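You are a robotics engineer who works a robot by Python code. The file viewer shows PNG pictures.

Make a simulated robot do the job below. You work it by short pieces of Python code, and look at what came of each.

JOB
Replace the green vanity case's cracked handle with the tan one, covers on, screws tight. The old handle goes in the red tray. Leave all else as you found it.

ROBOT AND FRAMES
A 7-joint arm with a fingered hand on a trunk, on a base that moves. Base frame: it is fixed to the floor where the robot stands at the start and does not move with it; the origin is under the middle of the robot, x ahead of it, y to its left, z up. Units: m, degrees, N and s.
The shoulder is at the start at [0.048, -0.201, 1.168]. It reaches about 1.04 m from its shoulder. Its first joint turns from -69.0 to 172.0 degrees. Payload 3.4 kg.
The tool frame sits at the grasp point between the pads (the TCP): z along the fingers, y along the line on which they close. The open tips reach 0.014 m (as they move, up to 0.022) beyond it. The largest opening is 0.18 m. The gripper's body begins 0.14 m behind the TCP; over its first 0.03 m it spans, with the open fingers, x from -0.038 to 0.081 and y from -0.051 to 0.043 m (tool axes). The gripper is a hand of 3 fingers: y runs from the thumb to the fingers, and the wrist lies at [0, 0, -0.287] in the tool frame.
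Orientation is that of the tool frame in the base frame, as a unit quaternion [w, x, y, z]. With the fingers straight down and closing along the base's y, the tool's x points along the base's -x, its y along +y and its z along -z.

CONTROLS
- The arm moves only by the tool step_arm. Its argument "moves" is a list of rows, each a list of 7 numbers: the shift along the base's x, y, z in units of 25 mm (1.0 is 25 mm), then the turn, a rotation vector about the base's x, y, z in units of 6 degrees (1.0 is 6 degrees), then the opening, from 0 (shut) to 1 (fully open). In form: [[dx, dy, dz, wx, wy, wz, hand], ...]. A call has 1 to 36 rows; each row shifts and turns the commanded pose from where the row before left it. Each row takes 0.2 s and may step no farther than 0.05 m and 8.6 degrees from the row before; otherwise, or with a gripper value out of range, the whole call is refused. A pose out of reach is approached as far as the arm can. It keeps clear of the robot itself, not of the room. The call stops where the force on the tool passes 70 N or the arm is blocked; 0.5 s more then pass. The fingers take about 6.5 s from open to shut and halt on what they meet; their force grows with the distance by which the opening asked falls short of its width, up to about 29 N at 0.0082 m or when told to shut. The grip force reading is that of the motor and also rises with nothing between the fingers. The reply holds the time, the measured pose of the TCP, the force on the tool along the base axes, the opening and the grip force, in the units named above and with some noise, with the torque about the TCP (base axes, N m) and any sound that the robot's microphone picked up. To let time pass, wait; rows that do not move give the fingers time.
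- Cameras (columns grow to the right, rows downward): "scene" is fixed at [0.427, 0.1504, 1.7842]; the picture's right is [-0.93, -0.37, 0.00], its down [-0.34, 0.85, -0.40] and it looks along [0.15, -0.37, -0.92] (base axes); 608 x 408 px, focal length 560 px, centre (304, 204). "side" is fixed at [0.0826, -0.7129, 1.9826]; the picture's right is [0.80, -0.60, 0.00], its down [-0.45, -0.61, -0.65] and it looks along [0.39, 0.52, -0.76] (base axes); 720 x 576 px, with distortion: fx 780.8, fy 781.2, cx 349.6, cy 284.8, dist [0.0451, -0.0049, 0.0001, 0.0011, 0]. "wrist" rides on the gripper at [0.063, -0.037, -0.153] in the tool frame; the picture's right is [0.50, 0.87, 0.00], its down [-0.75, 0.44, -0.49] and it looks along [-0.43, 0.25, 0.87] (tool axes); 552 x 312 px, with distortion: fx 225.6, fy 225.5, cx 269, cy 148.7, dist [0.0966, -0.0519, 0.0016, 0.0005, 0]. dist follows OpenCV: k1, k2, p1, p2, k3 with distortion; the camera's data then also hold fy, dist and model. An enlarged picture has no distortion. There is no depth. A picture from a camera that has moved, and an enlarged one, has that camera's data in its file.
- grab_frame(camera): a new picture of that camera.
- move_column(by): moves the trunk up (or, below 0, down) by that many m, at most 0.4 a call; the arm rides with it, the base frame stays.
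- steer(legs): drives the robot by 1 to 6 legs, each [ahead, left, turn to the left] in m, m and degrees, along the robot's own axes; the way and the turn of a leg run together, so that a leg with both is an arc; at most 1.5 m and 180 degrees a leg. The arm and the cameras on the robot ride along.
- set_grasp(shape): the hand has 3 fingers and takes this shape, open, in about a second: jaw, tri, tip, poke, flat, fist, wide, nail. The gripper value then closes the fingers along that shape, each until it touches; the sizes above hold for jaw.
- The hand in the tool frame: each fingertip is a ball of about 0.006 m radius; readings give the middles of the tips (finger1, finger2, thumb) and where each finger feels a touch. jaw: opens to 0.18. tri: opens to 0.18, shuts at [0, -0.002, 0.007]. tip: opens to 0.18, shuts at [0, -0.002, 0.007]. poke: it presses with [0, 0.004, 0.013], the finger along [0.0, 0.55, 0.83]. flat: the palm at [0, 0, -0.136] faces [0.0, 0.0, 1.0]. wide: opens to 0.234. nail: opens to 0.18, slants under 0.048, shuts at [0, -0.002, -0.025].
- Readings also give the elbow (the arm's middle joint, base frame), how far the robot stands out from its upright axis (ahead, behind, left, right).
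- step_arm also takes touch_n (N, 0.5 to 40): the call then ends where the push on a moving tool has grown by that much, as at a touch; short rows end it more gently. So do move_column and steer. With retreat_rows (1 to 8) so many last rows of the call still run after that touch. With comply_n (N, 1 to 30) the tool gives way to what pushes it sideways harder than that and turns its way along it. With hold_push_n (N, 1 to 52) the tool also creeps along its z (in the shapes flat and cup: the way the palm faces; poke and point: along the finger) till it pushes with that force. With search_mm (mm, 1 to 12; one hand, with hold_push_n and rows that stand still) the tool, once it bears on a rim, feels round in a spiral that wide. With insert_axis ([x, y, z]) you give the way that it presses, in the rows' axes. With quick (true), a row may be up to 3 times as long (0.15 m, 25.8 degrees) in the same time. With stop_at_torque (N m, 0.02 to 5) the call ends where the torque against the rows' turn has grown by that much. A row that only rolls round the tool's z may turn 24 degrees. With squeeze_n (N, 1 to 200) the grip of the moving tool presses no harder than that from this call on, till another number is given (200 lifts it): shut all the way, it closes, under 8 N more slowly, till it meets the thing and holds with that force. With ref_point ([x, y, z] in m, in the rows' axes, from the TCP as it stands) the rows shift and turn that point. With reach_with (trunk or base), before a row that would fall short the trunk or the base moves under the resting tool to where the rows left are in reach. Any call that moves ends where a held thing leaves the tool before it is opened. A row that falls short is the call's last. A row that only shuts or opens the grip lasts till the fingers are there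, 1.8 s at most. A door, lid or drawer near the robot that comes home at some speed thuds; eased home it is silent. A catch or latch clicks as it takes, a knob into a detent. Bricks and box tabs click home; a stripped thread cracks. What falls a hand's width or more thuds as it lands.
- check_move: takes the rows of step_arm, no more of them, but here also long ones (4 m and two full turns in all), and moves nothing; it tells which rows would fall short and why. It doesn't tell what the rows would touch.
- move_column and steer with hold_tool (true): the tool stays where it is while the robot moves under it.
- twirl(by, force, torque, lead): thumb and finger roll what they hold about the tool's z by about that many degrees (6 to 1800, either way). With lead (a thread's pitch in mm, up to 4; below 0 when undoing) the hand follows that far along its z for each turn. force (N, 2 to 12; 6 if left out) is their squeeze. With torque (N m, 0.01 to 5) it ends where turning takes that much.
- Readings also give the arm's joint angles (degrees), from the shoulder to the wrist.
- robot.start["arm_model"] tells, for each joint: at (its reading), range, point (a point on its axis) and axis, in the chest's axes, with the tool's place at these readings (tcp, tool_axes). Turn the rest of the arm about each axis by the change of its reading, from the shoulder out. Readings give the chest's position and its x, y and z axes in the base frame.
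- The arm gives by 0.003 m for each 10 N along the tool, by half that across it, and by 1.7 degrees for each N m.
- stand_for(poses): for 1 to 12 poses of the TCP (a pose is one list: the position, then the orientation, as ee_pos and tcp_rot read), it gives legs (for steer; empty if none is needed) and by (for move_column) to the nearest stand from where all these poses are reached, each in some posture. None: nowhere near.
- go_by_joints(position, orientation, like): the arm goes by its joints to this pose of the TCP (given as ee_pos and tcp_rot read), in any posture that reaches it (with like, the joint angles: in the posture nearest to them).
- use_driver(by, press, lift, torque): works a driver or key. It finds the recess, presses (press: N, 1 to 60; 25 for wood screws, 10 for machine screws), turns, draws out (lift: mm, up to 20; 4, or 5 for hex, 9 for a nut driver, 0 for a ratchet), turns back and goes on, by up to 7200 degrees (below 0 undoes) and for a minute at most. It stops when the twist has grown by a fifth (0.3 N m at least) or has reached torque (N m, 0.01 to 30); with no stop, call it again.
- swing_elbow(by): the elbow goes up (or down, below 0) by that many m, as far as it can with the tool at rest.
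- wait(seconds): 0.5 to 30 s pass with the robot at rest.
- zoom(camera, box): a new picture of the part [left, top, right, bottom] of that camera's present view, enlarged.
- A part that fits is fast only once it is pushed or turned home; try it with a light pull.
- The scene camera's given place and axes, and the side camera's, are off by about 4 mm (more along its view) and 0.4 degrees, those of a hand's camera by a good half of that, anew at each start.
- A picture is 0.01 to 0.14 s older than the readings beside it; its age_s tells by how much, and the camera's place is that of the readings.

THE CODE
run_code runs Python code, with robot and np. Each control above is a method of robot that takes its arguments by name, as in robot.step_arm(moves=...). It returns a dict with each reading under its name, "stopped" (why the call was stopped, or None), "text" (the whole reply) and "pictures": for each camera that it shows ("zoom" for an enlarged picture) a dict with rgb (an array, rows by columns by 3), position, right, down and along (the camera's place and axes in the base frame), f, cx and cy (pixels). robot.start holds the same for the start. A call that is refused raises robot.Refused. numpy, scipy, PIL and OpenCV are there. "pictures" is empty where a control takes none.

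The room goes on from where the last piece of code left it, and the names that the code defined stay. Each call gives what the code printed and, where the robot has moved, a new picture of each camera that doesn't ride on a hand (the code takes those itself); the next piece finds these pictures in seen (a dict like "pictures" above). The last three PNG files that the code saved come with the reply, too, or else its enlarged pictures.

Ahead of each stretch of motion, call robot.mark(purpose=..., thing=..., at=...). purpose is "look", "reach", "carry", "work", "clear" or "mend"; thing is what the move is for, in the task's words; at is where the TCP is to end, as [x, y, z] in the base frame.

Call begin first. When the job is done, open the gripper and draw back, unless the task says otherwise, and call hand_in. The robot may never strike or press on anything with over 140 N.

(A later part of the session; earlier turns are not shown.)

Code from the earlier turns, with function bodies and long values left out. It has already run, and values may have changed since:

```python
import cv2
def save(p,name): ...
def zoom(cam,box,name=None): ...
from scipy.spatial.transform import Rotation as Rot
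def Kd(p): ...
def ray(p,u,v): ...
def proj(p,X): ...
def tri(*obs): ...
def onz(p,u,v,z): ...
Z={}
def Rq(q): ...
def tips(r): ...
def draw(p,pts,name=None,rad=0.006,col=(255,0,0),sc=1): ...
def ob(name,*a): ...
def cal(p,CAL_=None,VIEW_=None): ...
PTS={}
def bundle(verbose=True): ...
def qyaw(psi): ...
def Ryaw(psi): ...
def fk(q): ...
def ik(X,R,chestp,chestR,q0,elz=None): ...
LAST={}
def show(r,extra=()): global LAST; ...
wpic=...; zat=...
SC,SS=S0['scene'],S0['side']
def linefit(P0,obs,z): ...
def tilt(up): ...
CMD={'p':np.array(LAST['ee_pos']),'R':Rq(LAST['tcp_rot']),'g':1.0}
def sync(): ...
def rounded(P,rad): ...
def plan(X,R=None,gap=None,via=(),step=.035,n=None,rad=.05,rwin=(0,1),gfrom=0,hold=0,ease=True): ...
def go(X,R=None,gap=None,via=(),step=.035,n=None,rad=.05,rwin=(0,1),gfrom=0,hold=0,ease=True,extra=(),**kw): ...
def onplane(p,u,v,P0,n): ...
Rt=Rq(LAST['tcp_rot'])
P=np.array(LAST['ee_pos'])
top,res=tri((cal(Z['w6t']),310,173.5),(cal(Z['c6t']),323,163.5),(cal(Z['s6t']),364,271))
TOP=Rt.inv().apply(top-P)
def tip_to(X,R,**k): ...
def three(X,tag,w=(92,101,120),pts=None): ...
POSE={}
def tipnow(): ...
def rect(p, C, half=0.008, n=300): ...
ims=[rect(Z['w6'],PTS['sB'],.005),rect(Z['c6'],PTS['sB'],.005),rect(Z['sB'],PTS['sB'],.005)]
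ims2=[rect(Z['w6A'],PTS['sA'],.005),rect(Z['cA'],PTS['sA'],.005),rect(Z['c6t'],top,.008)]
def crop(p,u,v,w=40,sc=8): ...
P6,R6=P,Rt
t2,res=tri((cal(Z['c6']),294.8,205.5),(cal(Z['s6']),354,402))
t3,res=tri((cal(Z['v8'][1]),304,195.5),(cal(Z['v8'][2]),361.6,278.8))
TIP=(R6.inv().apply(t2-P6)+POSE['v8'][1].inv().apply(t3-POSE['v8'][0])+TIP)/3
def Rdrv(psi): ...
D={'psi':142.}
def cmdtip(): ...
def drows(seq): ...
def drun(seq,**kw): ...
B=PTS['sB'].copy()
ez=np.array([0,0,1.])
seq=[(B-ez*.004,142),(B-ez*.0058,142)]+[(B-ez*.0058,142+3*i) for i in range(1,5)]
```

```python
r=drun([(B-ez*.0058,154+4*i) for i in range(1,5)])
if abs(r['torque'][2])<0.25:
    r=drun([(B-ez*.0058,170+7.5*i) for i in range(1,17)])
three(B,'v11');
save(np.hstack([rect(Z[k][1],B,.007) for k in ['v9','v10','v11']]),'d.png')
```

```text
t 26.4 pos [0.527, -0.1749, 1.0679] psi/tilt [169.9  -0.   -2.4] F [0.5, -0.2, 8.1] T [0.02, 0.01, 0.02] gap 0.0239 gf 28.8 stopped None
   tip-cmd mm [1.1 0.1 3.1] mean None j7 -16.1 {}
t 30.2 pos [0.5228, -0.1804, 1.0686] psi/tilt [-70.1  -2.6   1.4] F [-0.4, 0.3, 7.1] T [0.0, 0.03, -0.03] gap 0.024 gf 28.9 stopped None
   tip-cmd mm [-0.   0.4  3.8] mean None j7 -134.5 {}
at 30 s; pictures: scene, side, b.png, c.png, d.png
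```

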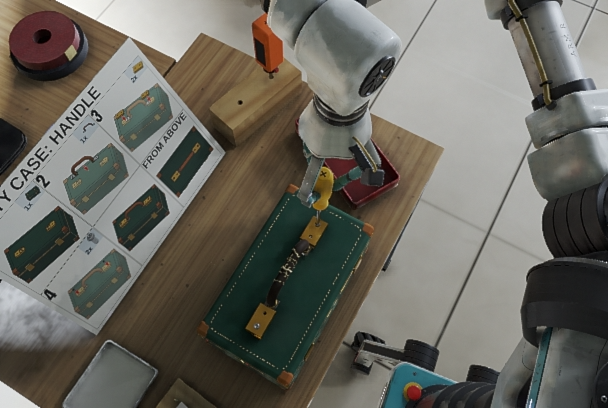

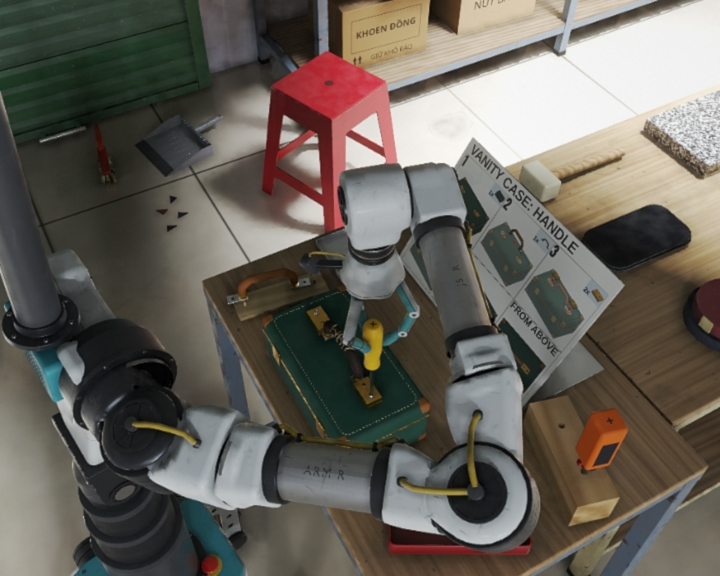

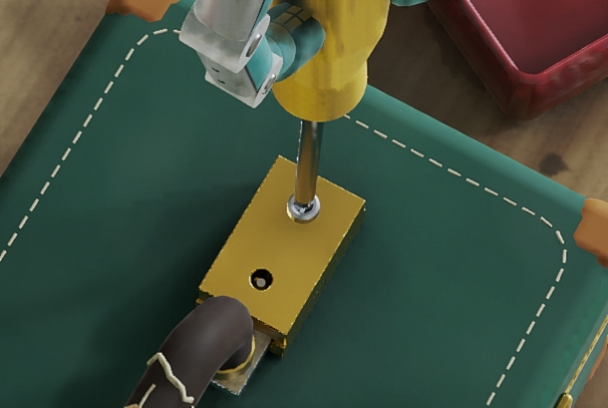

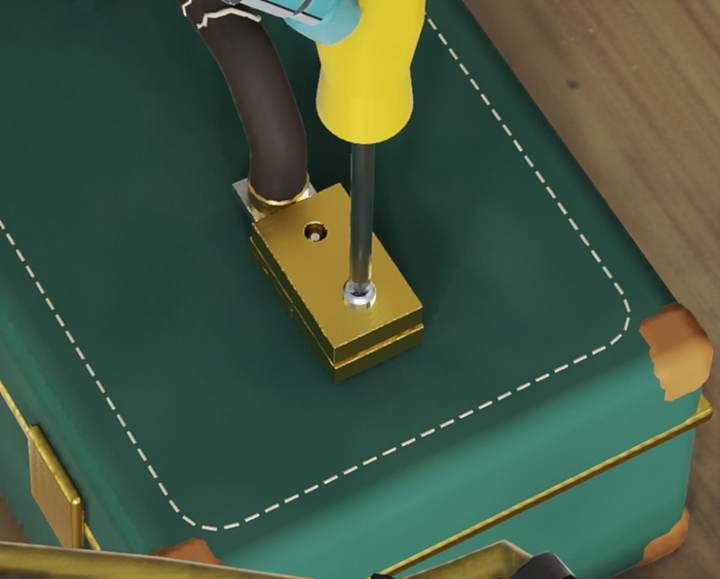

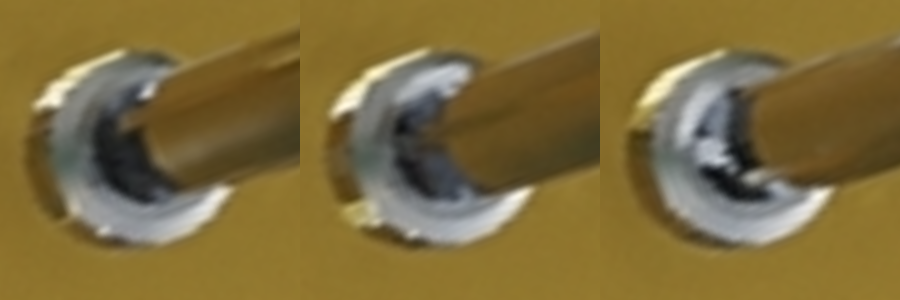

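```python
def easeseq(a,b,n,k=.35):
    t=np.linspace(0,1,n+1)[1:];w=np.ones(n);w[0]=w[-1]=.5;return a+(b-a)*np.cumsum(w)/w.sum()
seq=[(B-ez*.001,290),(B+ez*.004,290),(B+ez*.005,290)]+[(B+ez*.005,ps) for ps in easeseq(290,20,13)]
r=drun(seq,quick=True)
three(B,'v12');
save(np.hstack([rect(Z['v12'][k],B,.007) for k in range(3)]),'d.png')
```

```text
t 33.9 pos [0.5274, -0.1818, 1.0753] psi/tilt [19.9  1.2  2.6] F [-0.1, 0.0, -0.3] T [-0.02, -0.01, 0.0] gap 0.024 gf 29.1 stopped None
   tip-cmd mm [-1.4  0.1 -0.3] mean None j7 125.2 {}
at 34 s; pictures: scene, side, b.png, c.png, d.png
```

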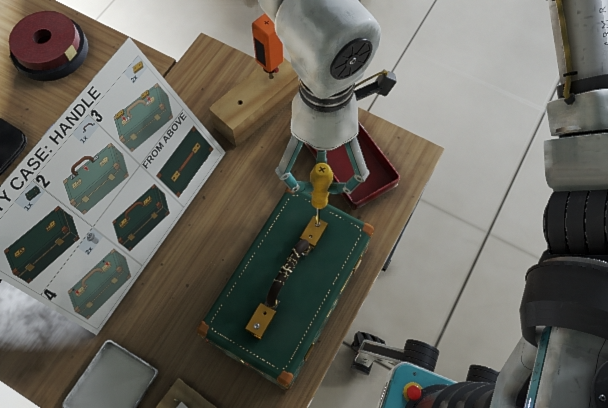

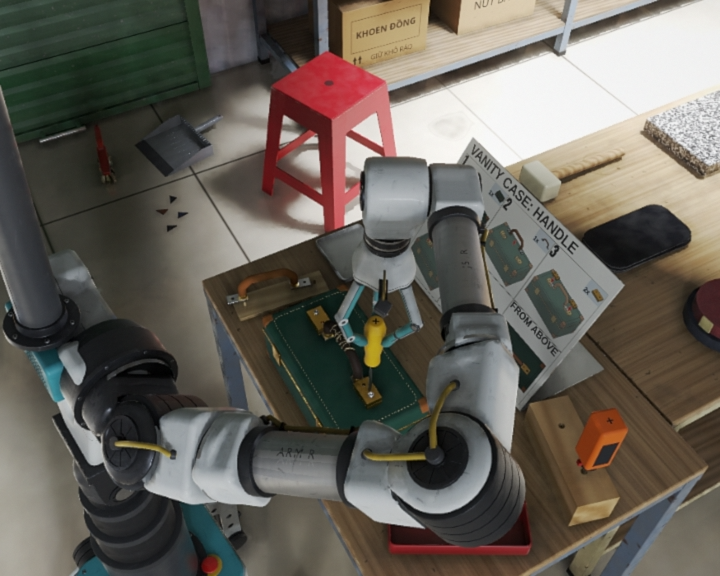

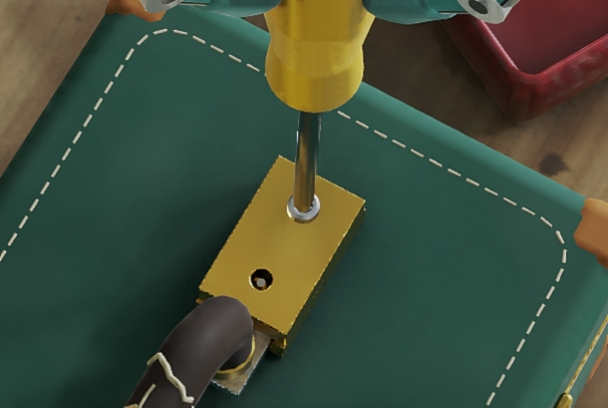

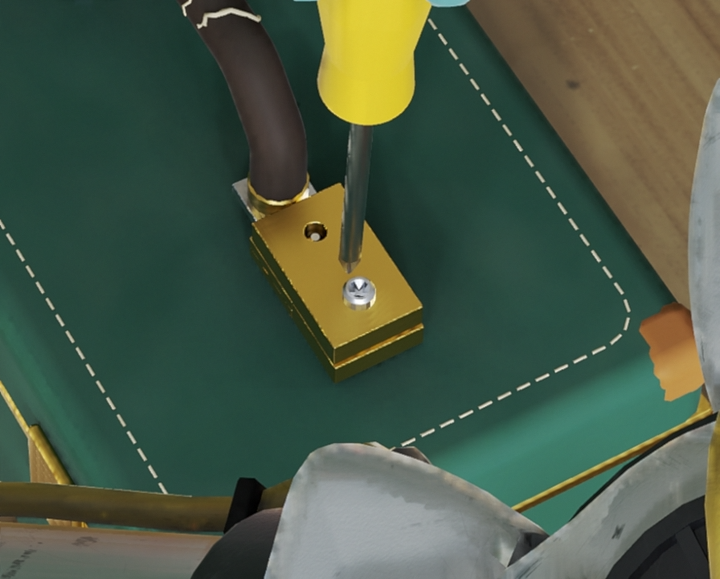

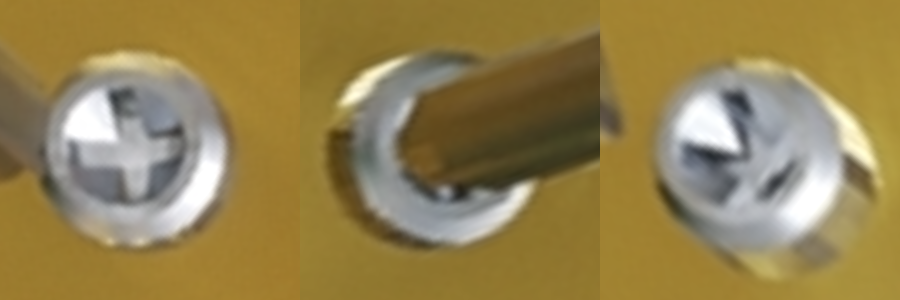

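```python
def intool(X,tag): return POSE[tag][1].inv().apply(X-POSE[tag][0])
def wview(tag,p=None,half=.012,n=300,c=None):
    # wrist picture on the plane through the tip, in tool axes (up = +x, left = -y)
    P_,R_=POSE[tag];p=Z[tag][0] if p is None else p;c=np.array([0,0,TIP[2]]) if c is None else c
    s=np.linspace(half,-half,n);gx,gy=np.meshgrid(s,-s,indexing='ij')
    X=P_+R_.apply(np.stack([c[0]+gx,c[1]+gy,np.full_like(gx,c[2])],-1).reshape(-1,3))
    uv=proj(cal(p),X).reshape(n,n,2).astype(np.float32);return cv2.remap(p['rgb'],uv[...,0],uv[...,1],cv2.INTER_CUBIC)
save(np.hstack([wview(k,half=.016,n=240) for k in ['v8','v9','v10','v11','v12']]),'a.png')
save(Z['v12'][0],'b.png')
Pn=POSE['v12'][0];W=wpic('v12')
Z['t12']=[zat(W,Pn+[0,0,.033],120),zat(SC,Pn+[0,0,.033],101),zat(SS,Pn+[0,0,.033],120)]
def darkcross(p,X,rad=.009):
    u,v=proj(cal(p),X)[0];d=(X-p['position'])@p['along'];rr=rad*p['f']/d
    g=p['rgb'].astype(float);m=((g[...,0]-g[...,2])<35)&(g[...,0]<90)
    n,lab,stt,cen=cv2.connectedComponentsWithStats(m.astype(np.uint8))
    ok=[i for i in range(1,n) if np.hypot(*(cen[i]-[u,v]))<rr and stt[i,4]>.1*rr*rr and stt[i,4]<2*rr*rr]
    if not ok: return None
    return cen[max(ok,key=lambda i:stt[i,4])]
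def findtop(pics,X):
    o=[(cal(p),*darkcross(p,X)) for p in pics if darkcross(p,X) is not None];return tri(*o)
t,res=findtop(Z['t12'],Pn+POSE['v12'][1].apply(TOP));print('top',intool(t,'v12'),res,TOP)
t,res=tri((cal(Z['v12'][1]),302.5,213),(cal(Z['v12'][2]),349.5,273));print('tip',t-B,intool(t,'v12'),res)
```

```text
top [ 0.0003  0.0021 -0.0324] [0.0004 0.0002 0.0005] [ 0.0001  0.005  -0.033 ]
tip [-0.0008  0.0039  0.0039] [-0.0018 -0.0003  0.1595] [0.0002 0.0002]
at 34 s; pictures: a.png, b.png
```

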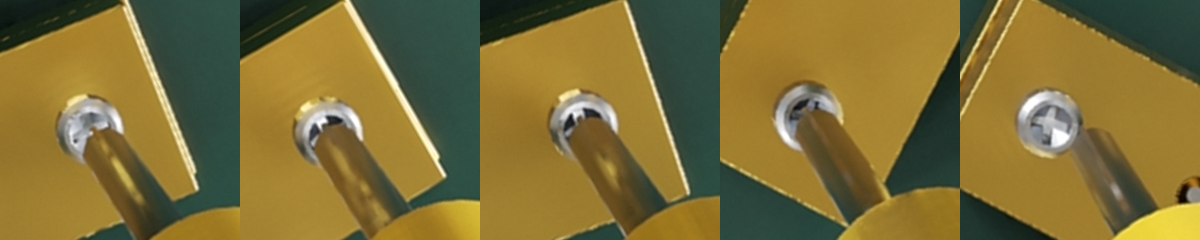

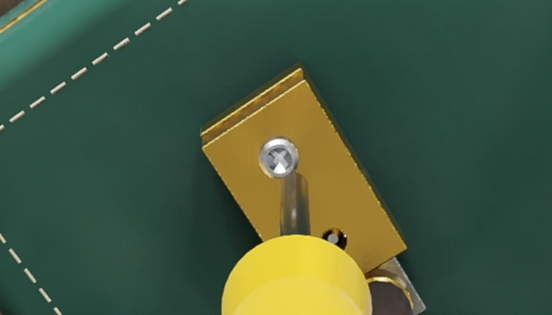

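```python
save(np.vstack([np.hstack([rect(Z[k][j],B,.006,280) for k in ['v8','v9','v10','v11','v12']]) for j in range(3)]),'a.png')
save(np.vstack([Z['w6t']['rgb'],Z['t12'][0]['rgb']]),'b.png')
save(Z['v11'][0],'c.png')
print(LAST['text'])
```

```text
time_s: 33.9
ee_pos: [0.5274, -0.1818, 1.0753]
tcp_rot: [-0.006, -0.173, 0.985, 0.024]
contact_force: [-0.1, 0.0, -0.3]
torque: [-0.02, -0.01, 0.0]
finger_gap: 0.024
gripper_force: 29.1
shape: jaw
fingertips: [[0.0152, 0.0079, 0.0073], [-0.0138, 0.0092, 0.0061], [-0.0001, -0.0158, 0.0058]]
touch: [[0.0118, 0.0075, 0.0071], [-0.0121, 0.007, 0.0059], [0.0007, -0.0118, 0.0059]]
joint angles: [142.1, 54.9, -116.3, 115.7, -59.4, 90.2, 125.2]
elbow: [0.3584, -0.5002, 1.3374]
joints allow a turn about the tool's z of: [50.0, -300.0]
trunk travel left (down, up): [-0.277, 0.266]
robot x, y, heading: [0.1286, 0.0015, -0.2]
stands out: [0.505, 0.272, 0.237, 0.586]
chest position: [0.1632, -0.0054, 1.1701]
chest axes: [[0.9953, -0.001, -0.0967], [0.0014, 1.0, 0.0046], [0.0967, -0.0048, 0.9953]]
at 34 s; pictures: a.png, b.png, c.png
```

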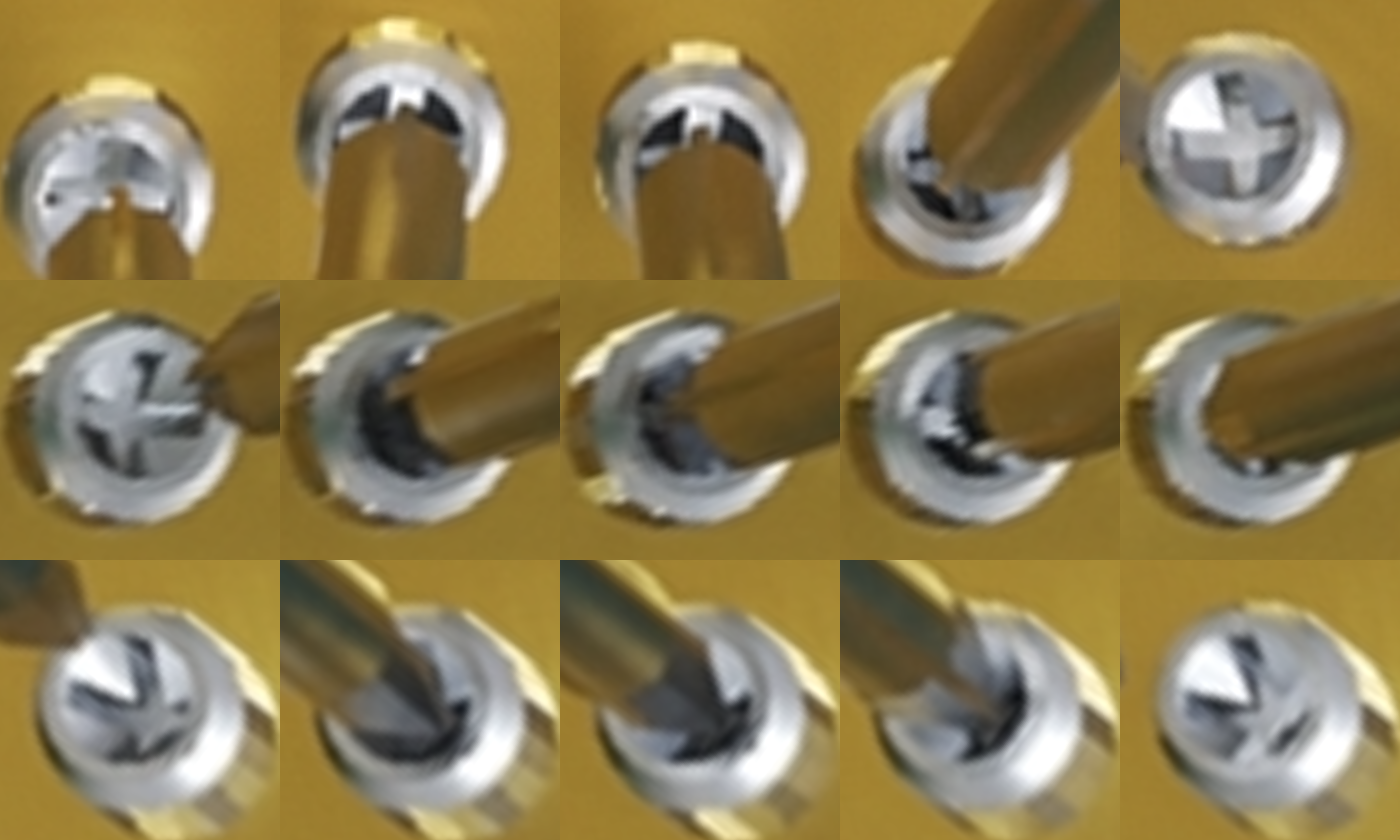

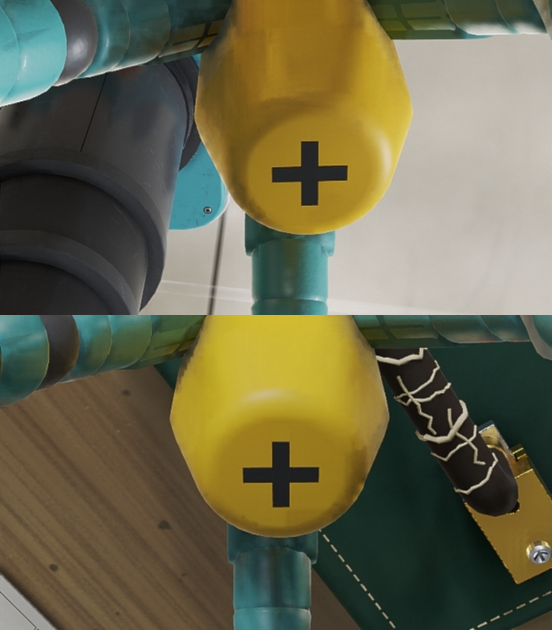

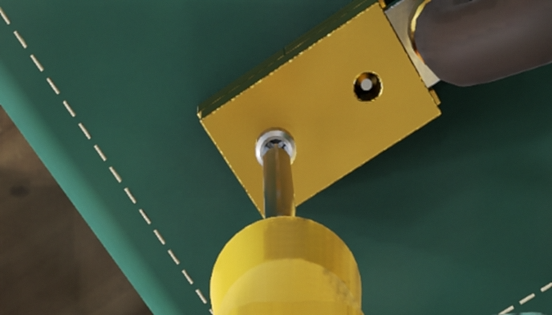

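```python
def headmask(p):
    g=p['rgb'].astype(float);return np.clip((g[...,2]/(g[...,0]+1)-.35)/.45,0,1)
for k in ['v7','v8','v9','v10','v11','v12']:
    m=headmask(Z[k][2]);out=[]
    for cols in [slice(345,351),slice(371,375)]:
        w=m[272:315,cols];out.append((w.sum(1)@np.arange(272,315))/w.sum())
    print(k,np.round(out,2))
save(np.hstack([crop(Z[k][2],359,292,50,8) for k in ['v8','v11','v12']]),'a.png')
```

```text
v7 [292.83 294.48]
v8 [292.81 294.46]
v9 [292.97 294.2 ]
v10 [293.12 293.93]
v11 [292.1 294. ]
v12 [291.61 294.25]
at 34 s; pictures: a.png
```

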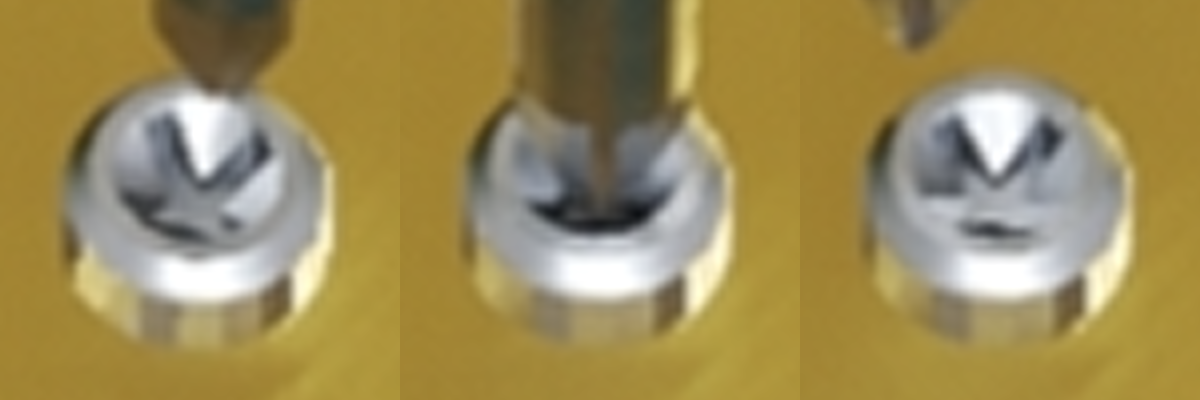

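```python
save(np.vstack([np.hstack([crop(Z[k][2],359,286,50,8) for k in ['v9','v10','v11']]),np.hstack([crop(Z[k][1],304,204,50,8) for k in ['v9','v10','v11']])]),'a.png')
p=Z['v11'][0];ob('hB',(p,367.5,87));ob('B2',(p,198.5,119));ob('B4',(p,440,114));ob('B3',(p,379.5,5))
p=Z['v12'][0];ob('B2',(p,303.5,80));ob('B1',(p,201.5,148.5));ob('B3',(p,407,248.5))
p=Z['v9'][0];ob('hB',(p,165,155));ob('B4',(p,112.5,90));ob('B3',(p,121.5,217));ob('B1',(p,320.5,88));ob('B2',(p,319,214))
p=Z['v10'][0];ob('hB',(p,169.5,136.5));ob('B4',(p,131,62));ob('B3',(p,113,189));ob('B1',(p,335,103));ob('B2',(p,311.5,226))
p=Z['v8'][0];ob('hB',(p,165.5,148));ob('B4',(p,123,78));ob('B3',(p,114.5,203));ob('B1',(p,325.5,108));ob('B2',(p,309,229.5))
bundle()
```

```text
scene [ 1.613  -3.1163 -3.5844] [-0.1644  0.2873  0.128 ]
side [-1.2449 -3.3506 -4.4762] [ 0.1067  0.0647 -0.089 ]
wrist [ 2.2628 -2.4656  2.4263] [-0.0534 -0.166   0.0208]
v10 [-0.1976 -0.1045 -0.0454] [ 0.0455 -0.0907  0.0089]
v11 [0.0351 0.1924 0.0628] [-0.0878  0.0319 -0.0334]
v12 [ 0.0378 -0.1219 -0.0206] [0.0505 0.0057 0.0164]
v8 [ 0.2027 -0.3991 -0.1092] [0.2183 0.0726 0.0434]
v9 [0.0732 0.1726 0.0813] [-0.0725  0.0362 -0.0074]
w0 [ 0.0676 -0.1274 -0.0467] [ 0.0706  0.0407 -0.1041]
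w1 [0.0505 0.029  0.0019] [-0.0069  0.0121  0.005 ]
w2 [-0.0566  0.0902  0.0035] [-0.0206 -0.0547  0.0422]
w3 [-0.28    0.015  -0.1012] [-0.0633 -0.1484  0.0138]
w6 [0.1142 0.1503 0.2021] [-0.0893  0.0312  0.0092]
A1 [0.5693 0.0254 0.9077] sd [0.4 0.5 2.3] res [0.3, 1.1, 0.5, 0.7, 0.3]
A2 [0.5416 0.0293 0.9078] sd [0.4 0.5 2.3] res [1.3, 0.3, 0.7, 0.4, 0.4]
A3 [ 0.5353 -0.016   0.9079] sd [0.4 0.5 2.3] res [1.9, 1.6]
B1 [ 0.5385 -0.1901  0.9075] sd [0.2 0.2 2.2] res [0.3, 0.1, 1.9, 1.1, 1.1, 0.8, 1.0, 0.2, 0.7, 1.1, 0.8]
B2 [ 0.511  -0.1864  0.9077] sd [0.2 0.2 2.2] res [1.2, 0.7, 1.1, 0.6, 0.3, 0.8, 2.2, 1.1, 1.1, 1.1, 0.4]
B3 [ 0.5175 -0.1414  0.9081] sd [0.3 0.3 2.2] res [0.8, 1.0, 0.1, 1.2, 0.6, 2.7, 0.9, 0.6, 0.9, 0.7]
B4 [ 0.5449 -0.1452  0.9078] sd [0.3 0.3 2.2] res [2.4, 0.7, 0.4, 1.1, 1.9, 0.6, 1.3, 0.8, 1.1, 0.7, 0.5]
Eh [ 0.7345 -0.4619  0.8511] sd [0.6 0.5 2.3] res [0.4, 0.8, 0.1]
Et [ 0.7353 -0.4632  1.0074] sd [0.5 0.5 2.2] res [0.5, 0.8, 0.7, 0.2]
Yh [ 0.7678 -0.3834  0.8512] sd [0.6 0.5 2.4] res [0.3, 0.6, 0.1]
Yt [ 0.7706 -0.3822  0.9776] sd [0.4 0.4 2.2] res [0.1, 0.2, 0.2, 0.3, 0.6]
hA [ 0.5505 -0.0072  0.9077] sd [0.4 0.4 2.3] res [0.4, 0.4, 0.2]
hB [ 0.5296 -0.1538  0.9079] sd [0.3 0.3 2.2] res [0.7, 0.7, 0.4, 0.2, 0.4, 0.4, 1.2, 0.1, 0.2, 0.2, 0.5]
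k1 [ 0.7552 -0.3218  0.8513] sd [0.4 0.4 2.3] res [0.1, 2.1, 0.7, 0.1, 0.5]
k2 [ 0.6818 -0.4966  0.8512] sd [0.6 0.6 2.4] res [0.1, 0.2]
k3 [ 0.7455 -0.524   0.851 ] sd [0.6 0.5 2.3] res [0.2, 0.6, 0.8]
n1 [0.491  0.2229 0.7937] sd [0.8 1.3 2.7] res [0.2, 0.2]
n2 [0.631  0.1733 0.794 ] sd [0.9 1.5 3. ] res [0.6, 0.8]
peg [0.6485 0.162  0.7986] sd [0.7 0.9 2.7] res [0.5, 0.4]
sA [0.5539 0.0168 0.9112] sd [0.4 0.5 2.3] res [0.6, 0.6, 0.4, 0.4, 0.5]
sB [ 0.5264 -0.1777  0.9113] sd [0.3 0.3 2.2] res [0.8, 0.5, 0.3, 0.6, 1.3, 0.7, 0.4]
tab [0.6381 0.1616 0.7922] sd [0.7 0.9 2.7] res [0.5, 0.4]
tc [ 0.9501 -0.562   0.7801] sd [1.7 1.2 2.9] res [0.3, 0.2]
at 34 s; pictures: a.png
```

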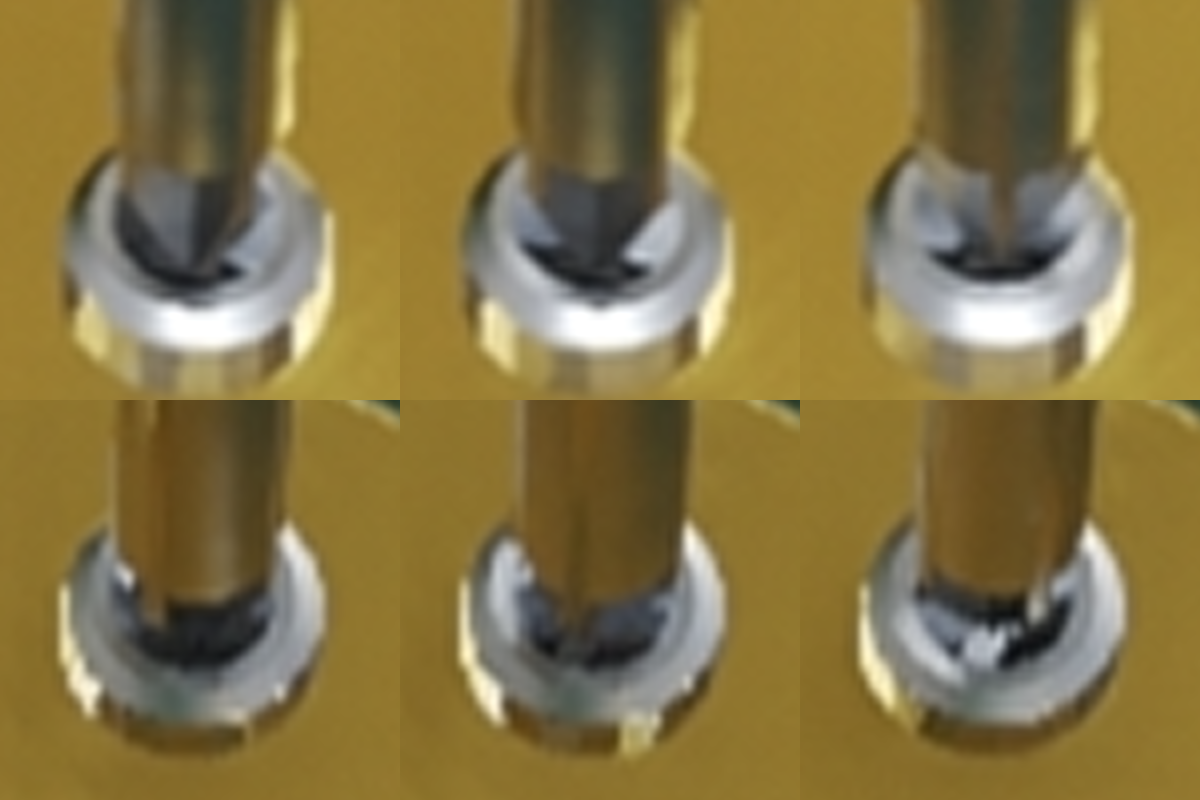

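```python
def wtool(tag,p,u,v,z):
    P_,R_=POSE[tag];o,r_=ray(cal(p,VIEW_={}),u,v);o=R_.inv().apply(o-P_);r_=R_.inv().apply(r_);return o+r_*(z-o[2])/r_[2]
POSE['w6']=(P6,R6)
cd=np.array([.866,-.5,0])
print('w6 tip',wtool('w6',Z['w6'],254.5,156.5,.154)-cd*.003,'top',wtool('w6',Z['w6t'],310,173.5,-.033))
print('v12 top',wtool('v12',Z['t12'][0],281,159.5,-.033))
t,res=tri((cal(Z['v12'][1]),302.5,213),(cal(Z['v12'][2]),349.5,273));print('v12 tip',t-PTS['sB'],intool(t,'v12'),res)
t,res=findtop(Z['t12'][1:],Pn+POSE['v12'][1].apply(TOP));print('v12 top',intool(t,'v12'),res)
t2,res=tri((cal(Z['c6']),294.8,205.5),(cal(Z['s6']),354,402));print('w6',intool(t2,'w6'))
t3,res=tri((cal(Z['v8'][1]),304,195.5),(cal(Z['v8'][2]),361.6,278.8));print('v8',intool(t3,'v8'))
for k in ['v9','v10','v11']: print(k,'screw in tool',intool(PTS['sB'],k))
for k,uv in [('v9',(273.5,157.5)),('v10',(277,161.5)),('v11',(276,152))]: print(k,wtool(k,Z[k][0],*uv,.156))
save(np.hstack([crop(Z['w6'],256,160,60,6),crop(Z['v12'][0],292,172,60,6),crop(Z['v11'][0],276,152,60,6)]),'a.png')
```

```text
w6 tip [-0.0008 -0.0039  0.154 ] top [ 0.0005  0.0044 -0.033 ]
v12 top [ 0.0009  0.002  -0.033 ]
v12 tip [-0.0008  0.0039  0.0039] [-0.0016  0.0002  0.1604] [0.0002 0.0002]
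v12 top [ 0.0005  0.0024 -0.0316] [0.0003 0.0003]
w6 [-0.0009 -0.0039  0.1591]
v8 [ 0.     -0.0035  0.1593]
v9 screw in tool [-0.0014 -0.0039  0.1568]
v10 screw in tool [ 0.0002 -0.0033  0.1555]
v11 screw in tool [ 0.0002 -0.0038  0.1574]
v9 [-0.0009 -0.0044  0.156 ]
v10 [-0.     -0.0024  0.156 ]
v11 [ 0.0011 -0.0043  0.156 ]
at 34 s; pictures: a.png
```

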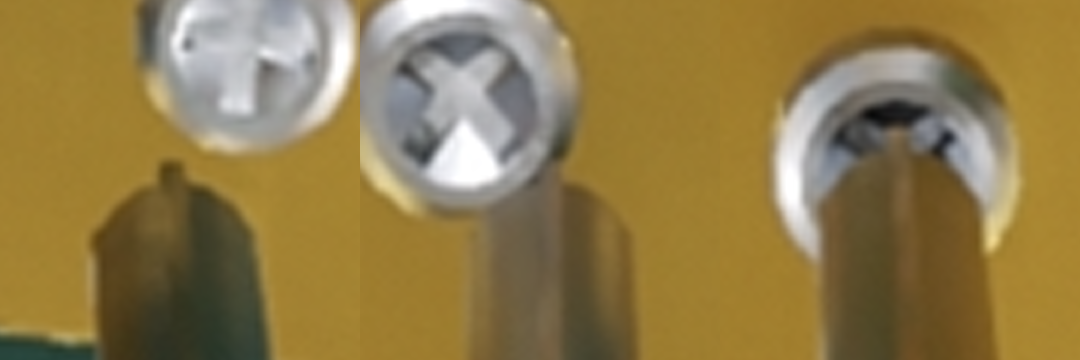

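```python
print('v12 tip',wtool('v12',Z['v12'][0],293.5,168.5,.154)-cd*.003)
TIP=np.array([-.001,.0005,.1595]);TOP=np.array([.0007,.0022,-.032])
def Rdrv(psi): return Ryaw(psi)
KN={'stopped','text','time_s','ee_pos','tcp_rot','contact_force','torque','finger_gap','gripper_force','shape','fingertips','joint angles','elbow','trunk travel left (down, up)','robot x, y, heading','stands out','chest position','chest axes','pictures','touch',"joints allow a turn about the tool's z of"}
def drun(seq,**kw):
    rows,p,R=drows(seq);r=robot.step_arm(moves=rows,**kw);show(r);CMD.update(p=p,R=R);D['psi']=seq[-1][1]
    print('   tip-cmd mm',((tipnow()-seq[-1][0])*1e3).round(1),'j7',r['joint angles'][6],{k:v for k,v in r.items() if k not in KN})
    return r
B=PTS['sB'].copy()
r=tip_to(B+ez*.002,Rdrv(20),n=3)
three(B,'v13');
```

```text
v12 tip [-0.0019  0.0007  0.154 ]
t 34.8 pos [0.5261, -0.1769, 1.0716] psi/tilt [19.8  0.2  0.1] F [0.2, -0.7, -1.1] T [0.01, 0.02, -0.01] gap 0.024 gf 29.5 stopped None
  * touch [[0.0124, 0.0082, 0.0072], [-0.0125, 0.0072, 0.0064], [-0.0004, -0.0119, 0.0064]]
  * joints allow a turn about the tool's z of [50.0, -310.0]
  rows 3 err mm [ 0.5  1.6 -1.2] deg [ 0.07  0.25 -0.19]
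at 35 s; pictures: scene, side, a.png, b.png, c.png
```

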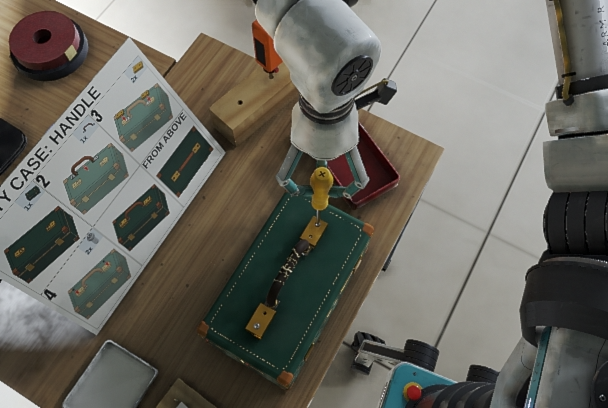

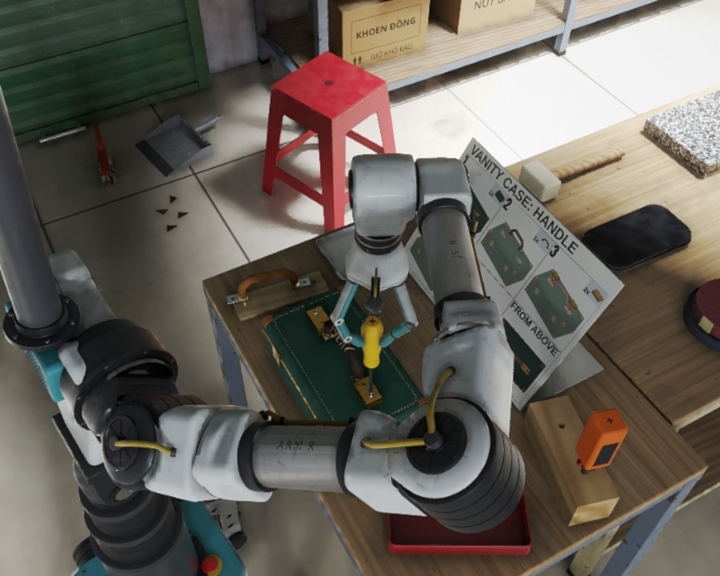

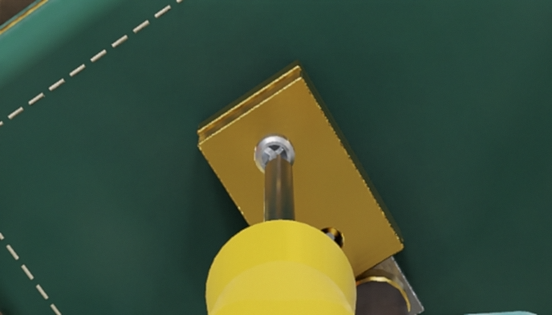

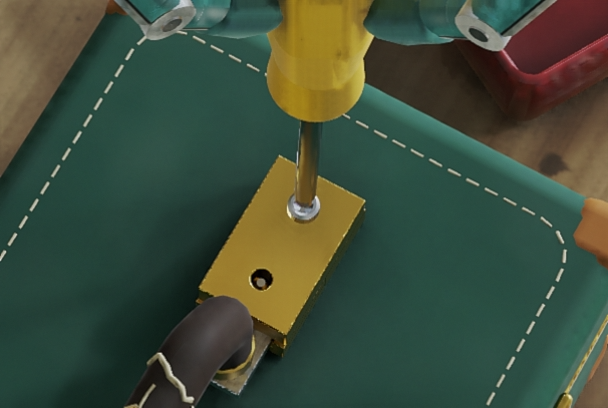

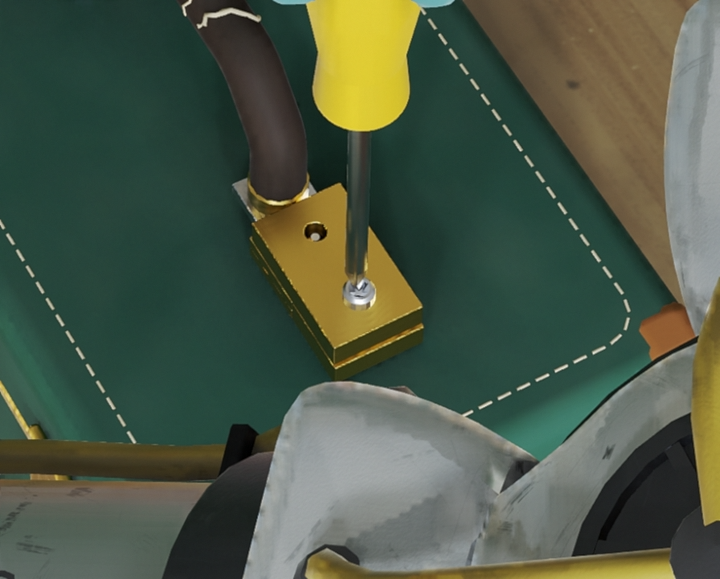

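```python
seq=[(B-ez*.002,20),(B-ez*.0048,20),(B-ez*.0052,23)]+[(B-ez*.0052,ps) for ps in easeseq(23,300,21)]
r=drun(seq,quick=True)
three(B,'v14');
save(np.vstack([np.hstack([crop(Z[k][2],359,286,50,8) for k in ['v9','v11','v14']]),np.hstack([rect(Z[k][0],B,.007,400) for k in ['v11','v13','v14']])]),'d.png')
```

```text
t 40.3 pos [0.5251, -0.178, 1.0677] psi/tilt [-60.3  -0.    0.5] F [0.6, 0.1, 7.9] T [0.01, -0.02, 0.0] gap 0.0239 gf 29.0 stopped None
   tip-cmd mm [-0.2  0.5  2.1] j7 -144.9 {}
at 40 s; pictures: scene, side, b.png, c.png, d.png
```

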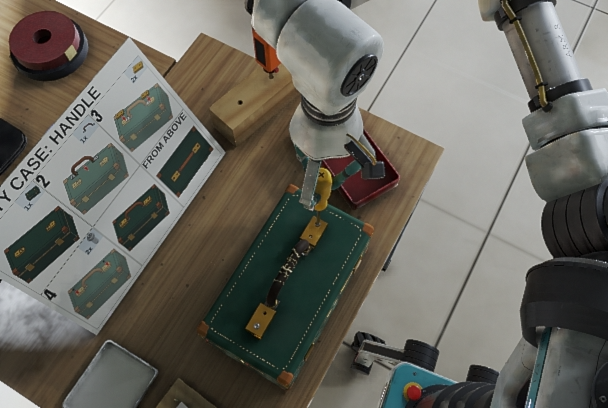

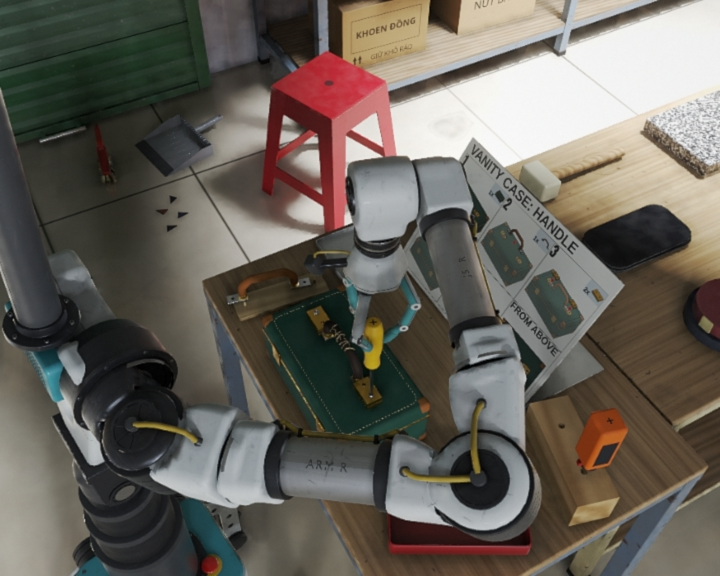

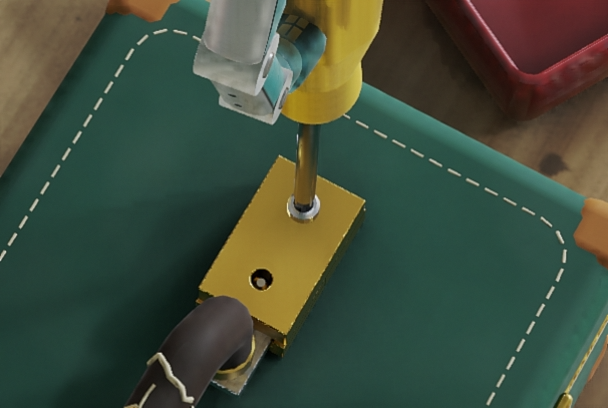

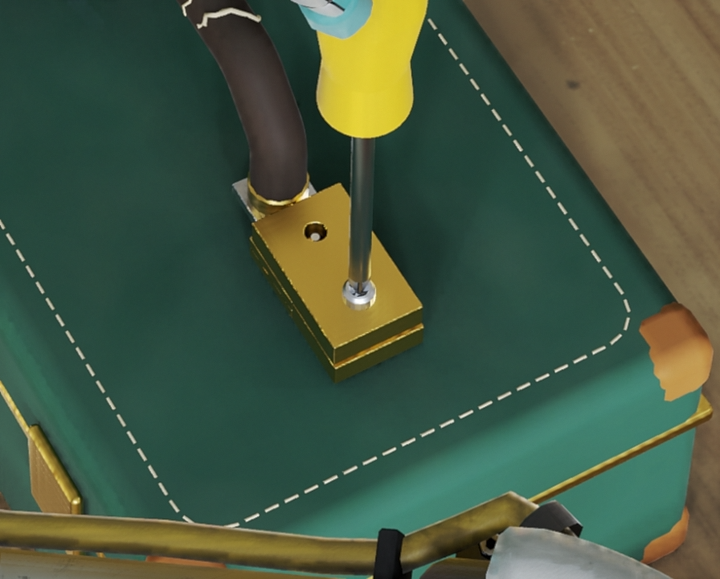

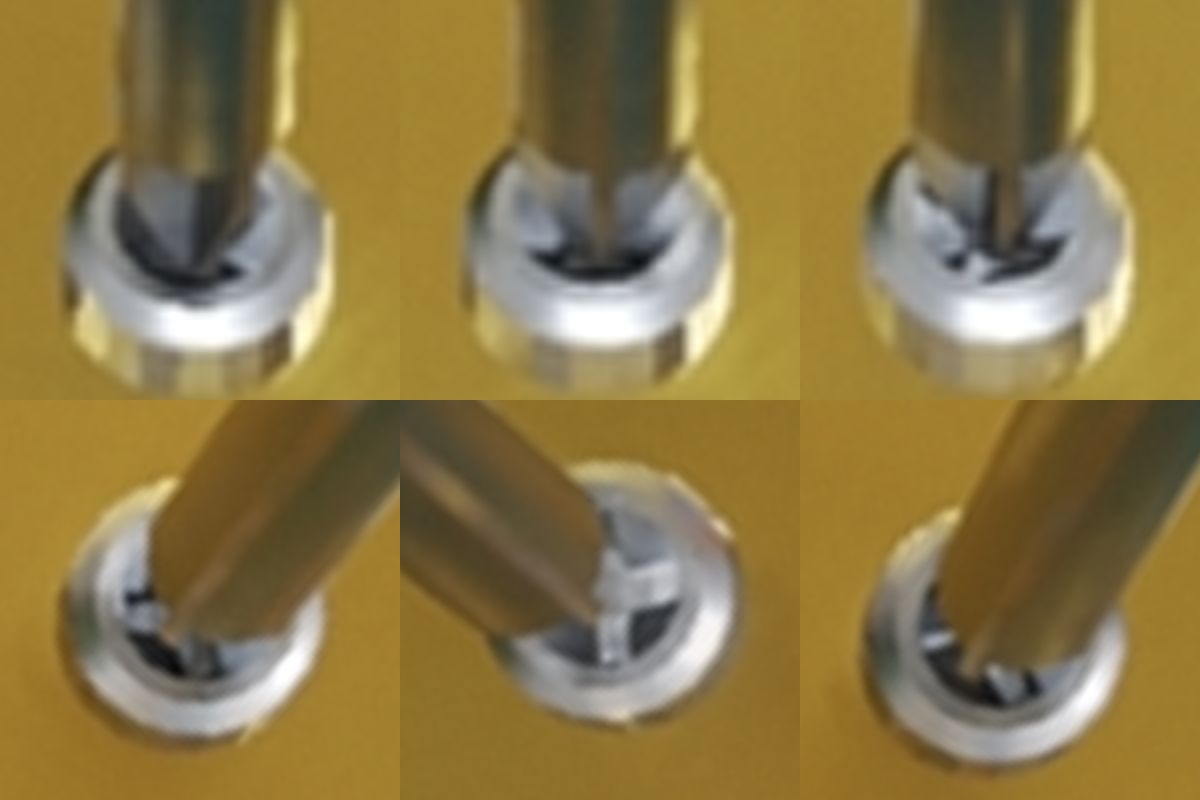

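```python
cl=np.array([.5,.866,0])
def toolmap(tag,p,z,half,n,c=(0,0)):
    P_,R_=POSE[tag];s=np.linspace(-half,half,n);ga,gl=np.meshgrid(-s,s,indexing='ij')
    Xt=np.array([c[0],c[1],z])+ga[...,None]*cd+gl[...,None]*cl
    uv=proj(cal(p,VIEW_={}),P_+R_.apply(Xt.reshape(-1,3))).reshape(n,n,2).astype(np.float32)
    return cv2.remap(p['rgb'],uv[...,0],uv[...,1],cv2.INTER_LINEAR),Xt
def headfind(tag,p,z):
    im,Xt=toolmap(tag,p,z,.012,241);g=im.astype(np.float32)
    m=np.clip((g[...,2]/(g[...,0]+1)-.45)/.3,0,1)*(g[...,0]>70)*(g[...,0]>.8*g[...,1])
    yy,xx=np.mgrid[-52:53,-52:53];rr=np.hypot(xx,yy)/10;ok=~((yy>0)&(np.abs(xx)<32))
    a=((rr>3)&(rr<4.0)&ok);b=((rr>4.3)&(rr<5.2)&ok)
    k=a/a.sum()-b/b.sum();sc=cv2.filter2D(m.astype(np.float32),-1,k.astype(np.float32),borderType=cv2.BORDER_REPLICATE)
    sc=cv2.GaussianBlur(sc,(0,0),1.5);sc[:50]=sc[-50:]=0;sc[:,:50]=sc[:,-50:]=0
    i,j=np.unravel_index(sc.argmax(),sc.shape);return Xt[i,j],float(sc.max())
def footfind(tag,p):
    im,Xt=toolmap(tag,p,.069,.018,361);g=im.astype(np.float32)
    # far edge of the yellow grip's lower end: strongest circular edge
    gr=cv2.GaussianBlur(g,(0,0),1.2);gx=cv2.Sobel(gr,-1,1,0);gy=cv2.Sobel(gr,-1,0,1);e=np.minimum(np.sqrt((gx**2+gy**2).sum(-1)),60)
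    best=None
    for R0 in [RF]:
        yy,xx=np.mgrid[-125:126,-125:126];k=(np.abs(np.hypot(xx,yy)-R0)<1.0)&(yy<-15);sc=cv2.filter2D(e,-1,(k/k.sum()).astype(np.float32),borderType=cv2.BORDER_CONSTANT)
        sc[:130]=sc[-130:]=0;sc[:,:130]=sc[:,-130:]=0
        i,j=np.unravel_index(sc.argmax(),sc.shape);best=(Xt[i,j],float(sc.max()))
    return best
for RF in [116,118,120,122,124]: print(RF,[round(footfind(k,Z[k][0])[1],1) for k in ['v8','v11','v12','v13','v14']])
RF=120
for k in ['v8','v9','v10','v11','v12','v13','v14']:
    print(k,headfind(k,Z[k][0],intool(B,k)[2]+.001),footfind(k,Z[k][0]))
print('w6',headfind('w6',Z['w6'],intool(B,'w6')[2]+.001),footfind('w6',Z['w6']))
```

```text
116 [54.7, 54.9, 53.2, 50.0, 54.4]
118 [57.8, 58.1, 56.2, 53.3, 57.2]
120 [59.4, 59.5, 59.1, 57.5, 59.4]
122 [60.0, 60.0, 60.0, 59.7, 60.0]
124 [60.0, 60.0, 60.0, 60.0, 60.0]
v8 (array([-0.0021, -0.0036,  0.1658]), 0.8084776997566223) (array([-0.0015,  0.0005,  0.069 ]), 59.44362258911133)
v9 (array([-0.001 , -0.0045,  0.1578]), 0.7931028604507446) (array([-0.0002, -0.0009,  0.069 ]), 58.8795280456543)
v10 (array([ 0.0004, -0.0028,  0.1565]), 0.803159773349762) (array([0.0003, 0.0009, 0.069 ]), 57.2398567199707)
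v11 (array([ 0.001 , -0.0049,  0.1584]), 0.8229485750198364) (array([ 0.0015, -0.0011,  0.069 ]), 59.49369812011719)
v12 (array([-0.0008, -0.004 ,  0.1651]), 0.8140800595283508) (array([-0.0006,  0.0013,  0.069 ]), 59.09192657470703)
v13 (array([-0.0004, -0.0019,  0.1613]), 0.8314312696456909) (array([0.0001, 0.0003, 0.069 ]), 57.52553176879883)
v14 (array([-0.0008, -0.0008,  0.1574]), 0.8111088275909424) (array([0.0002, 0.0001, 0.069 ]), 59.36616897583008)
w6 (array([-0.0004, -0.0013,  0.1941]), 0.7855812907218933) (array([-0.    , -0.0002,  0.069 ]), 58.7678337097168)
at 40 s; pictures: none, as the robot has not moved
```

```python
from scipy.ndimage import map_coordinates
def footfind(tag,p,R0=None):
    im,Xt=toolmap(tag,p,.069,.018,361);g=im.astype(np.float32)
    gr=cv2.GaussianBlur(g,(0,0),1.0);gx=cv2.Sobel(gr,-1,1,0);gy=cv2.Sobel(gr,-1,0,1);e=np.sqrt((gx**2+gy**2).sum(-1))**.7
    R0=R0 or RF
    yy,xx=np.mgrid[-135:136,-135:136];k=(np.abs(np.hypot(xx,yy)-R0)<0.8)&(yy<-15);sc=cv2.filter2D(e,-1,(k/k.sum()).astype(np.float32),borderType=cv2.BORDER_CONSTANT)
    sc[:130]=sc[-130:]=0;sc[:,:130]=sc[:,-130:]=0
    i,j=np.unravel_index(sc.argmax(),sc.shape);return Xt[i,j],float(sc.max())
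for R0 in [121,122,123,124,125,126,128]: print(R0,[round(footfind(k,Z[k][0],R0)[1],1) for k in ['v8','v11','v12','v13','v14']])
RF=124
for k in ['v8','v9','v10','v11','v12','v13','v14']: print(k,footfind(k,Z[k][0]))
def extrap(top,foot): return top+(foot-top)*(.1595-top[2])/(foot[2]-top[2])
for k,p,pt in [('w6',Z['w6'],Z['w6t']),('v12',Z['v12'][0],Z['t12'][0])]:
    tp=wtool(k,pt,*darkcross(pt,POSE[k][0]+POSE[k][1].apply(TOP)),-.032);print(k,tp,extrap(tp,footfind(k,p)[0]))
W=wpic('v14');pt=zat(W,POSE['v14'][0]+[0,0,.033],120)
tp=wtool('v14',pt,*darkcross(pt,POSE['v14'][0]+POSE['v14'][1].apply(TOP)),-.032);print('v14',tp,extrap(tp,footfind('v14',Z['v14'][0])[0]))
save(toolmap('v14',Z['v14'][0],.069,.018,361)[0],'a.png')
```

```text
121 [43.3, 46.4, 54.4, 47.6, 46.5]
122 [46.0, 49.5, 57.8, 50.4, 50.1]
123 [47.9, 52.2, 60.2, 54.4, 52.9]
124 [49.7, 53.5, 62.6, 56.9, 54.8]
125 [50.4, 54.4, 63.4, 58.1, 55.1]
126 [49.9, 53.6, 62.1, 57.4, 54.5]
128 [43.6, 47.8, 54.8, 53.8, 48.2]
v8 (array([-0.0019,  0.0009,  0.069 ]), 49.73356246948242)
v9 (array([-0.0007, -0.0006,  0.069 ]), 50.5319938659668)
v10 (array([-0.0001,  0.0012,  0.069 ]), 44.90147399902344)
v11 (array([ 0.001 , -0.0008,  0.069 ]), 53.547027587890625)
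v12 (array([-0.0012,  0.0015,  0.069 ]), 62.647987365722656)
v13 (array([-0.0005,  0.0005,  0.069 ]), 56.85239791870117)
v14 (array([-0.0002,  0.0004,  0.069 ]), 54.76548767089844)
w6 [-0.      0.0046 -0.032 ] [-0.0009 -0.0038  0.1595]
v12 [ 0.0004  0.0022 -0.032 ] [-0.0026  0.0009  0.1595]
v14 [ 0.0014  0.0007 -0.032 ] [-0.0017  0.      0.1595]
at 40 s; pictures: a.png
```

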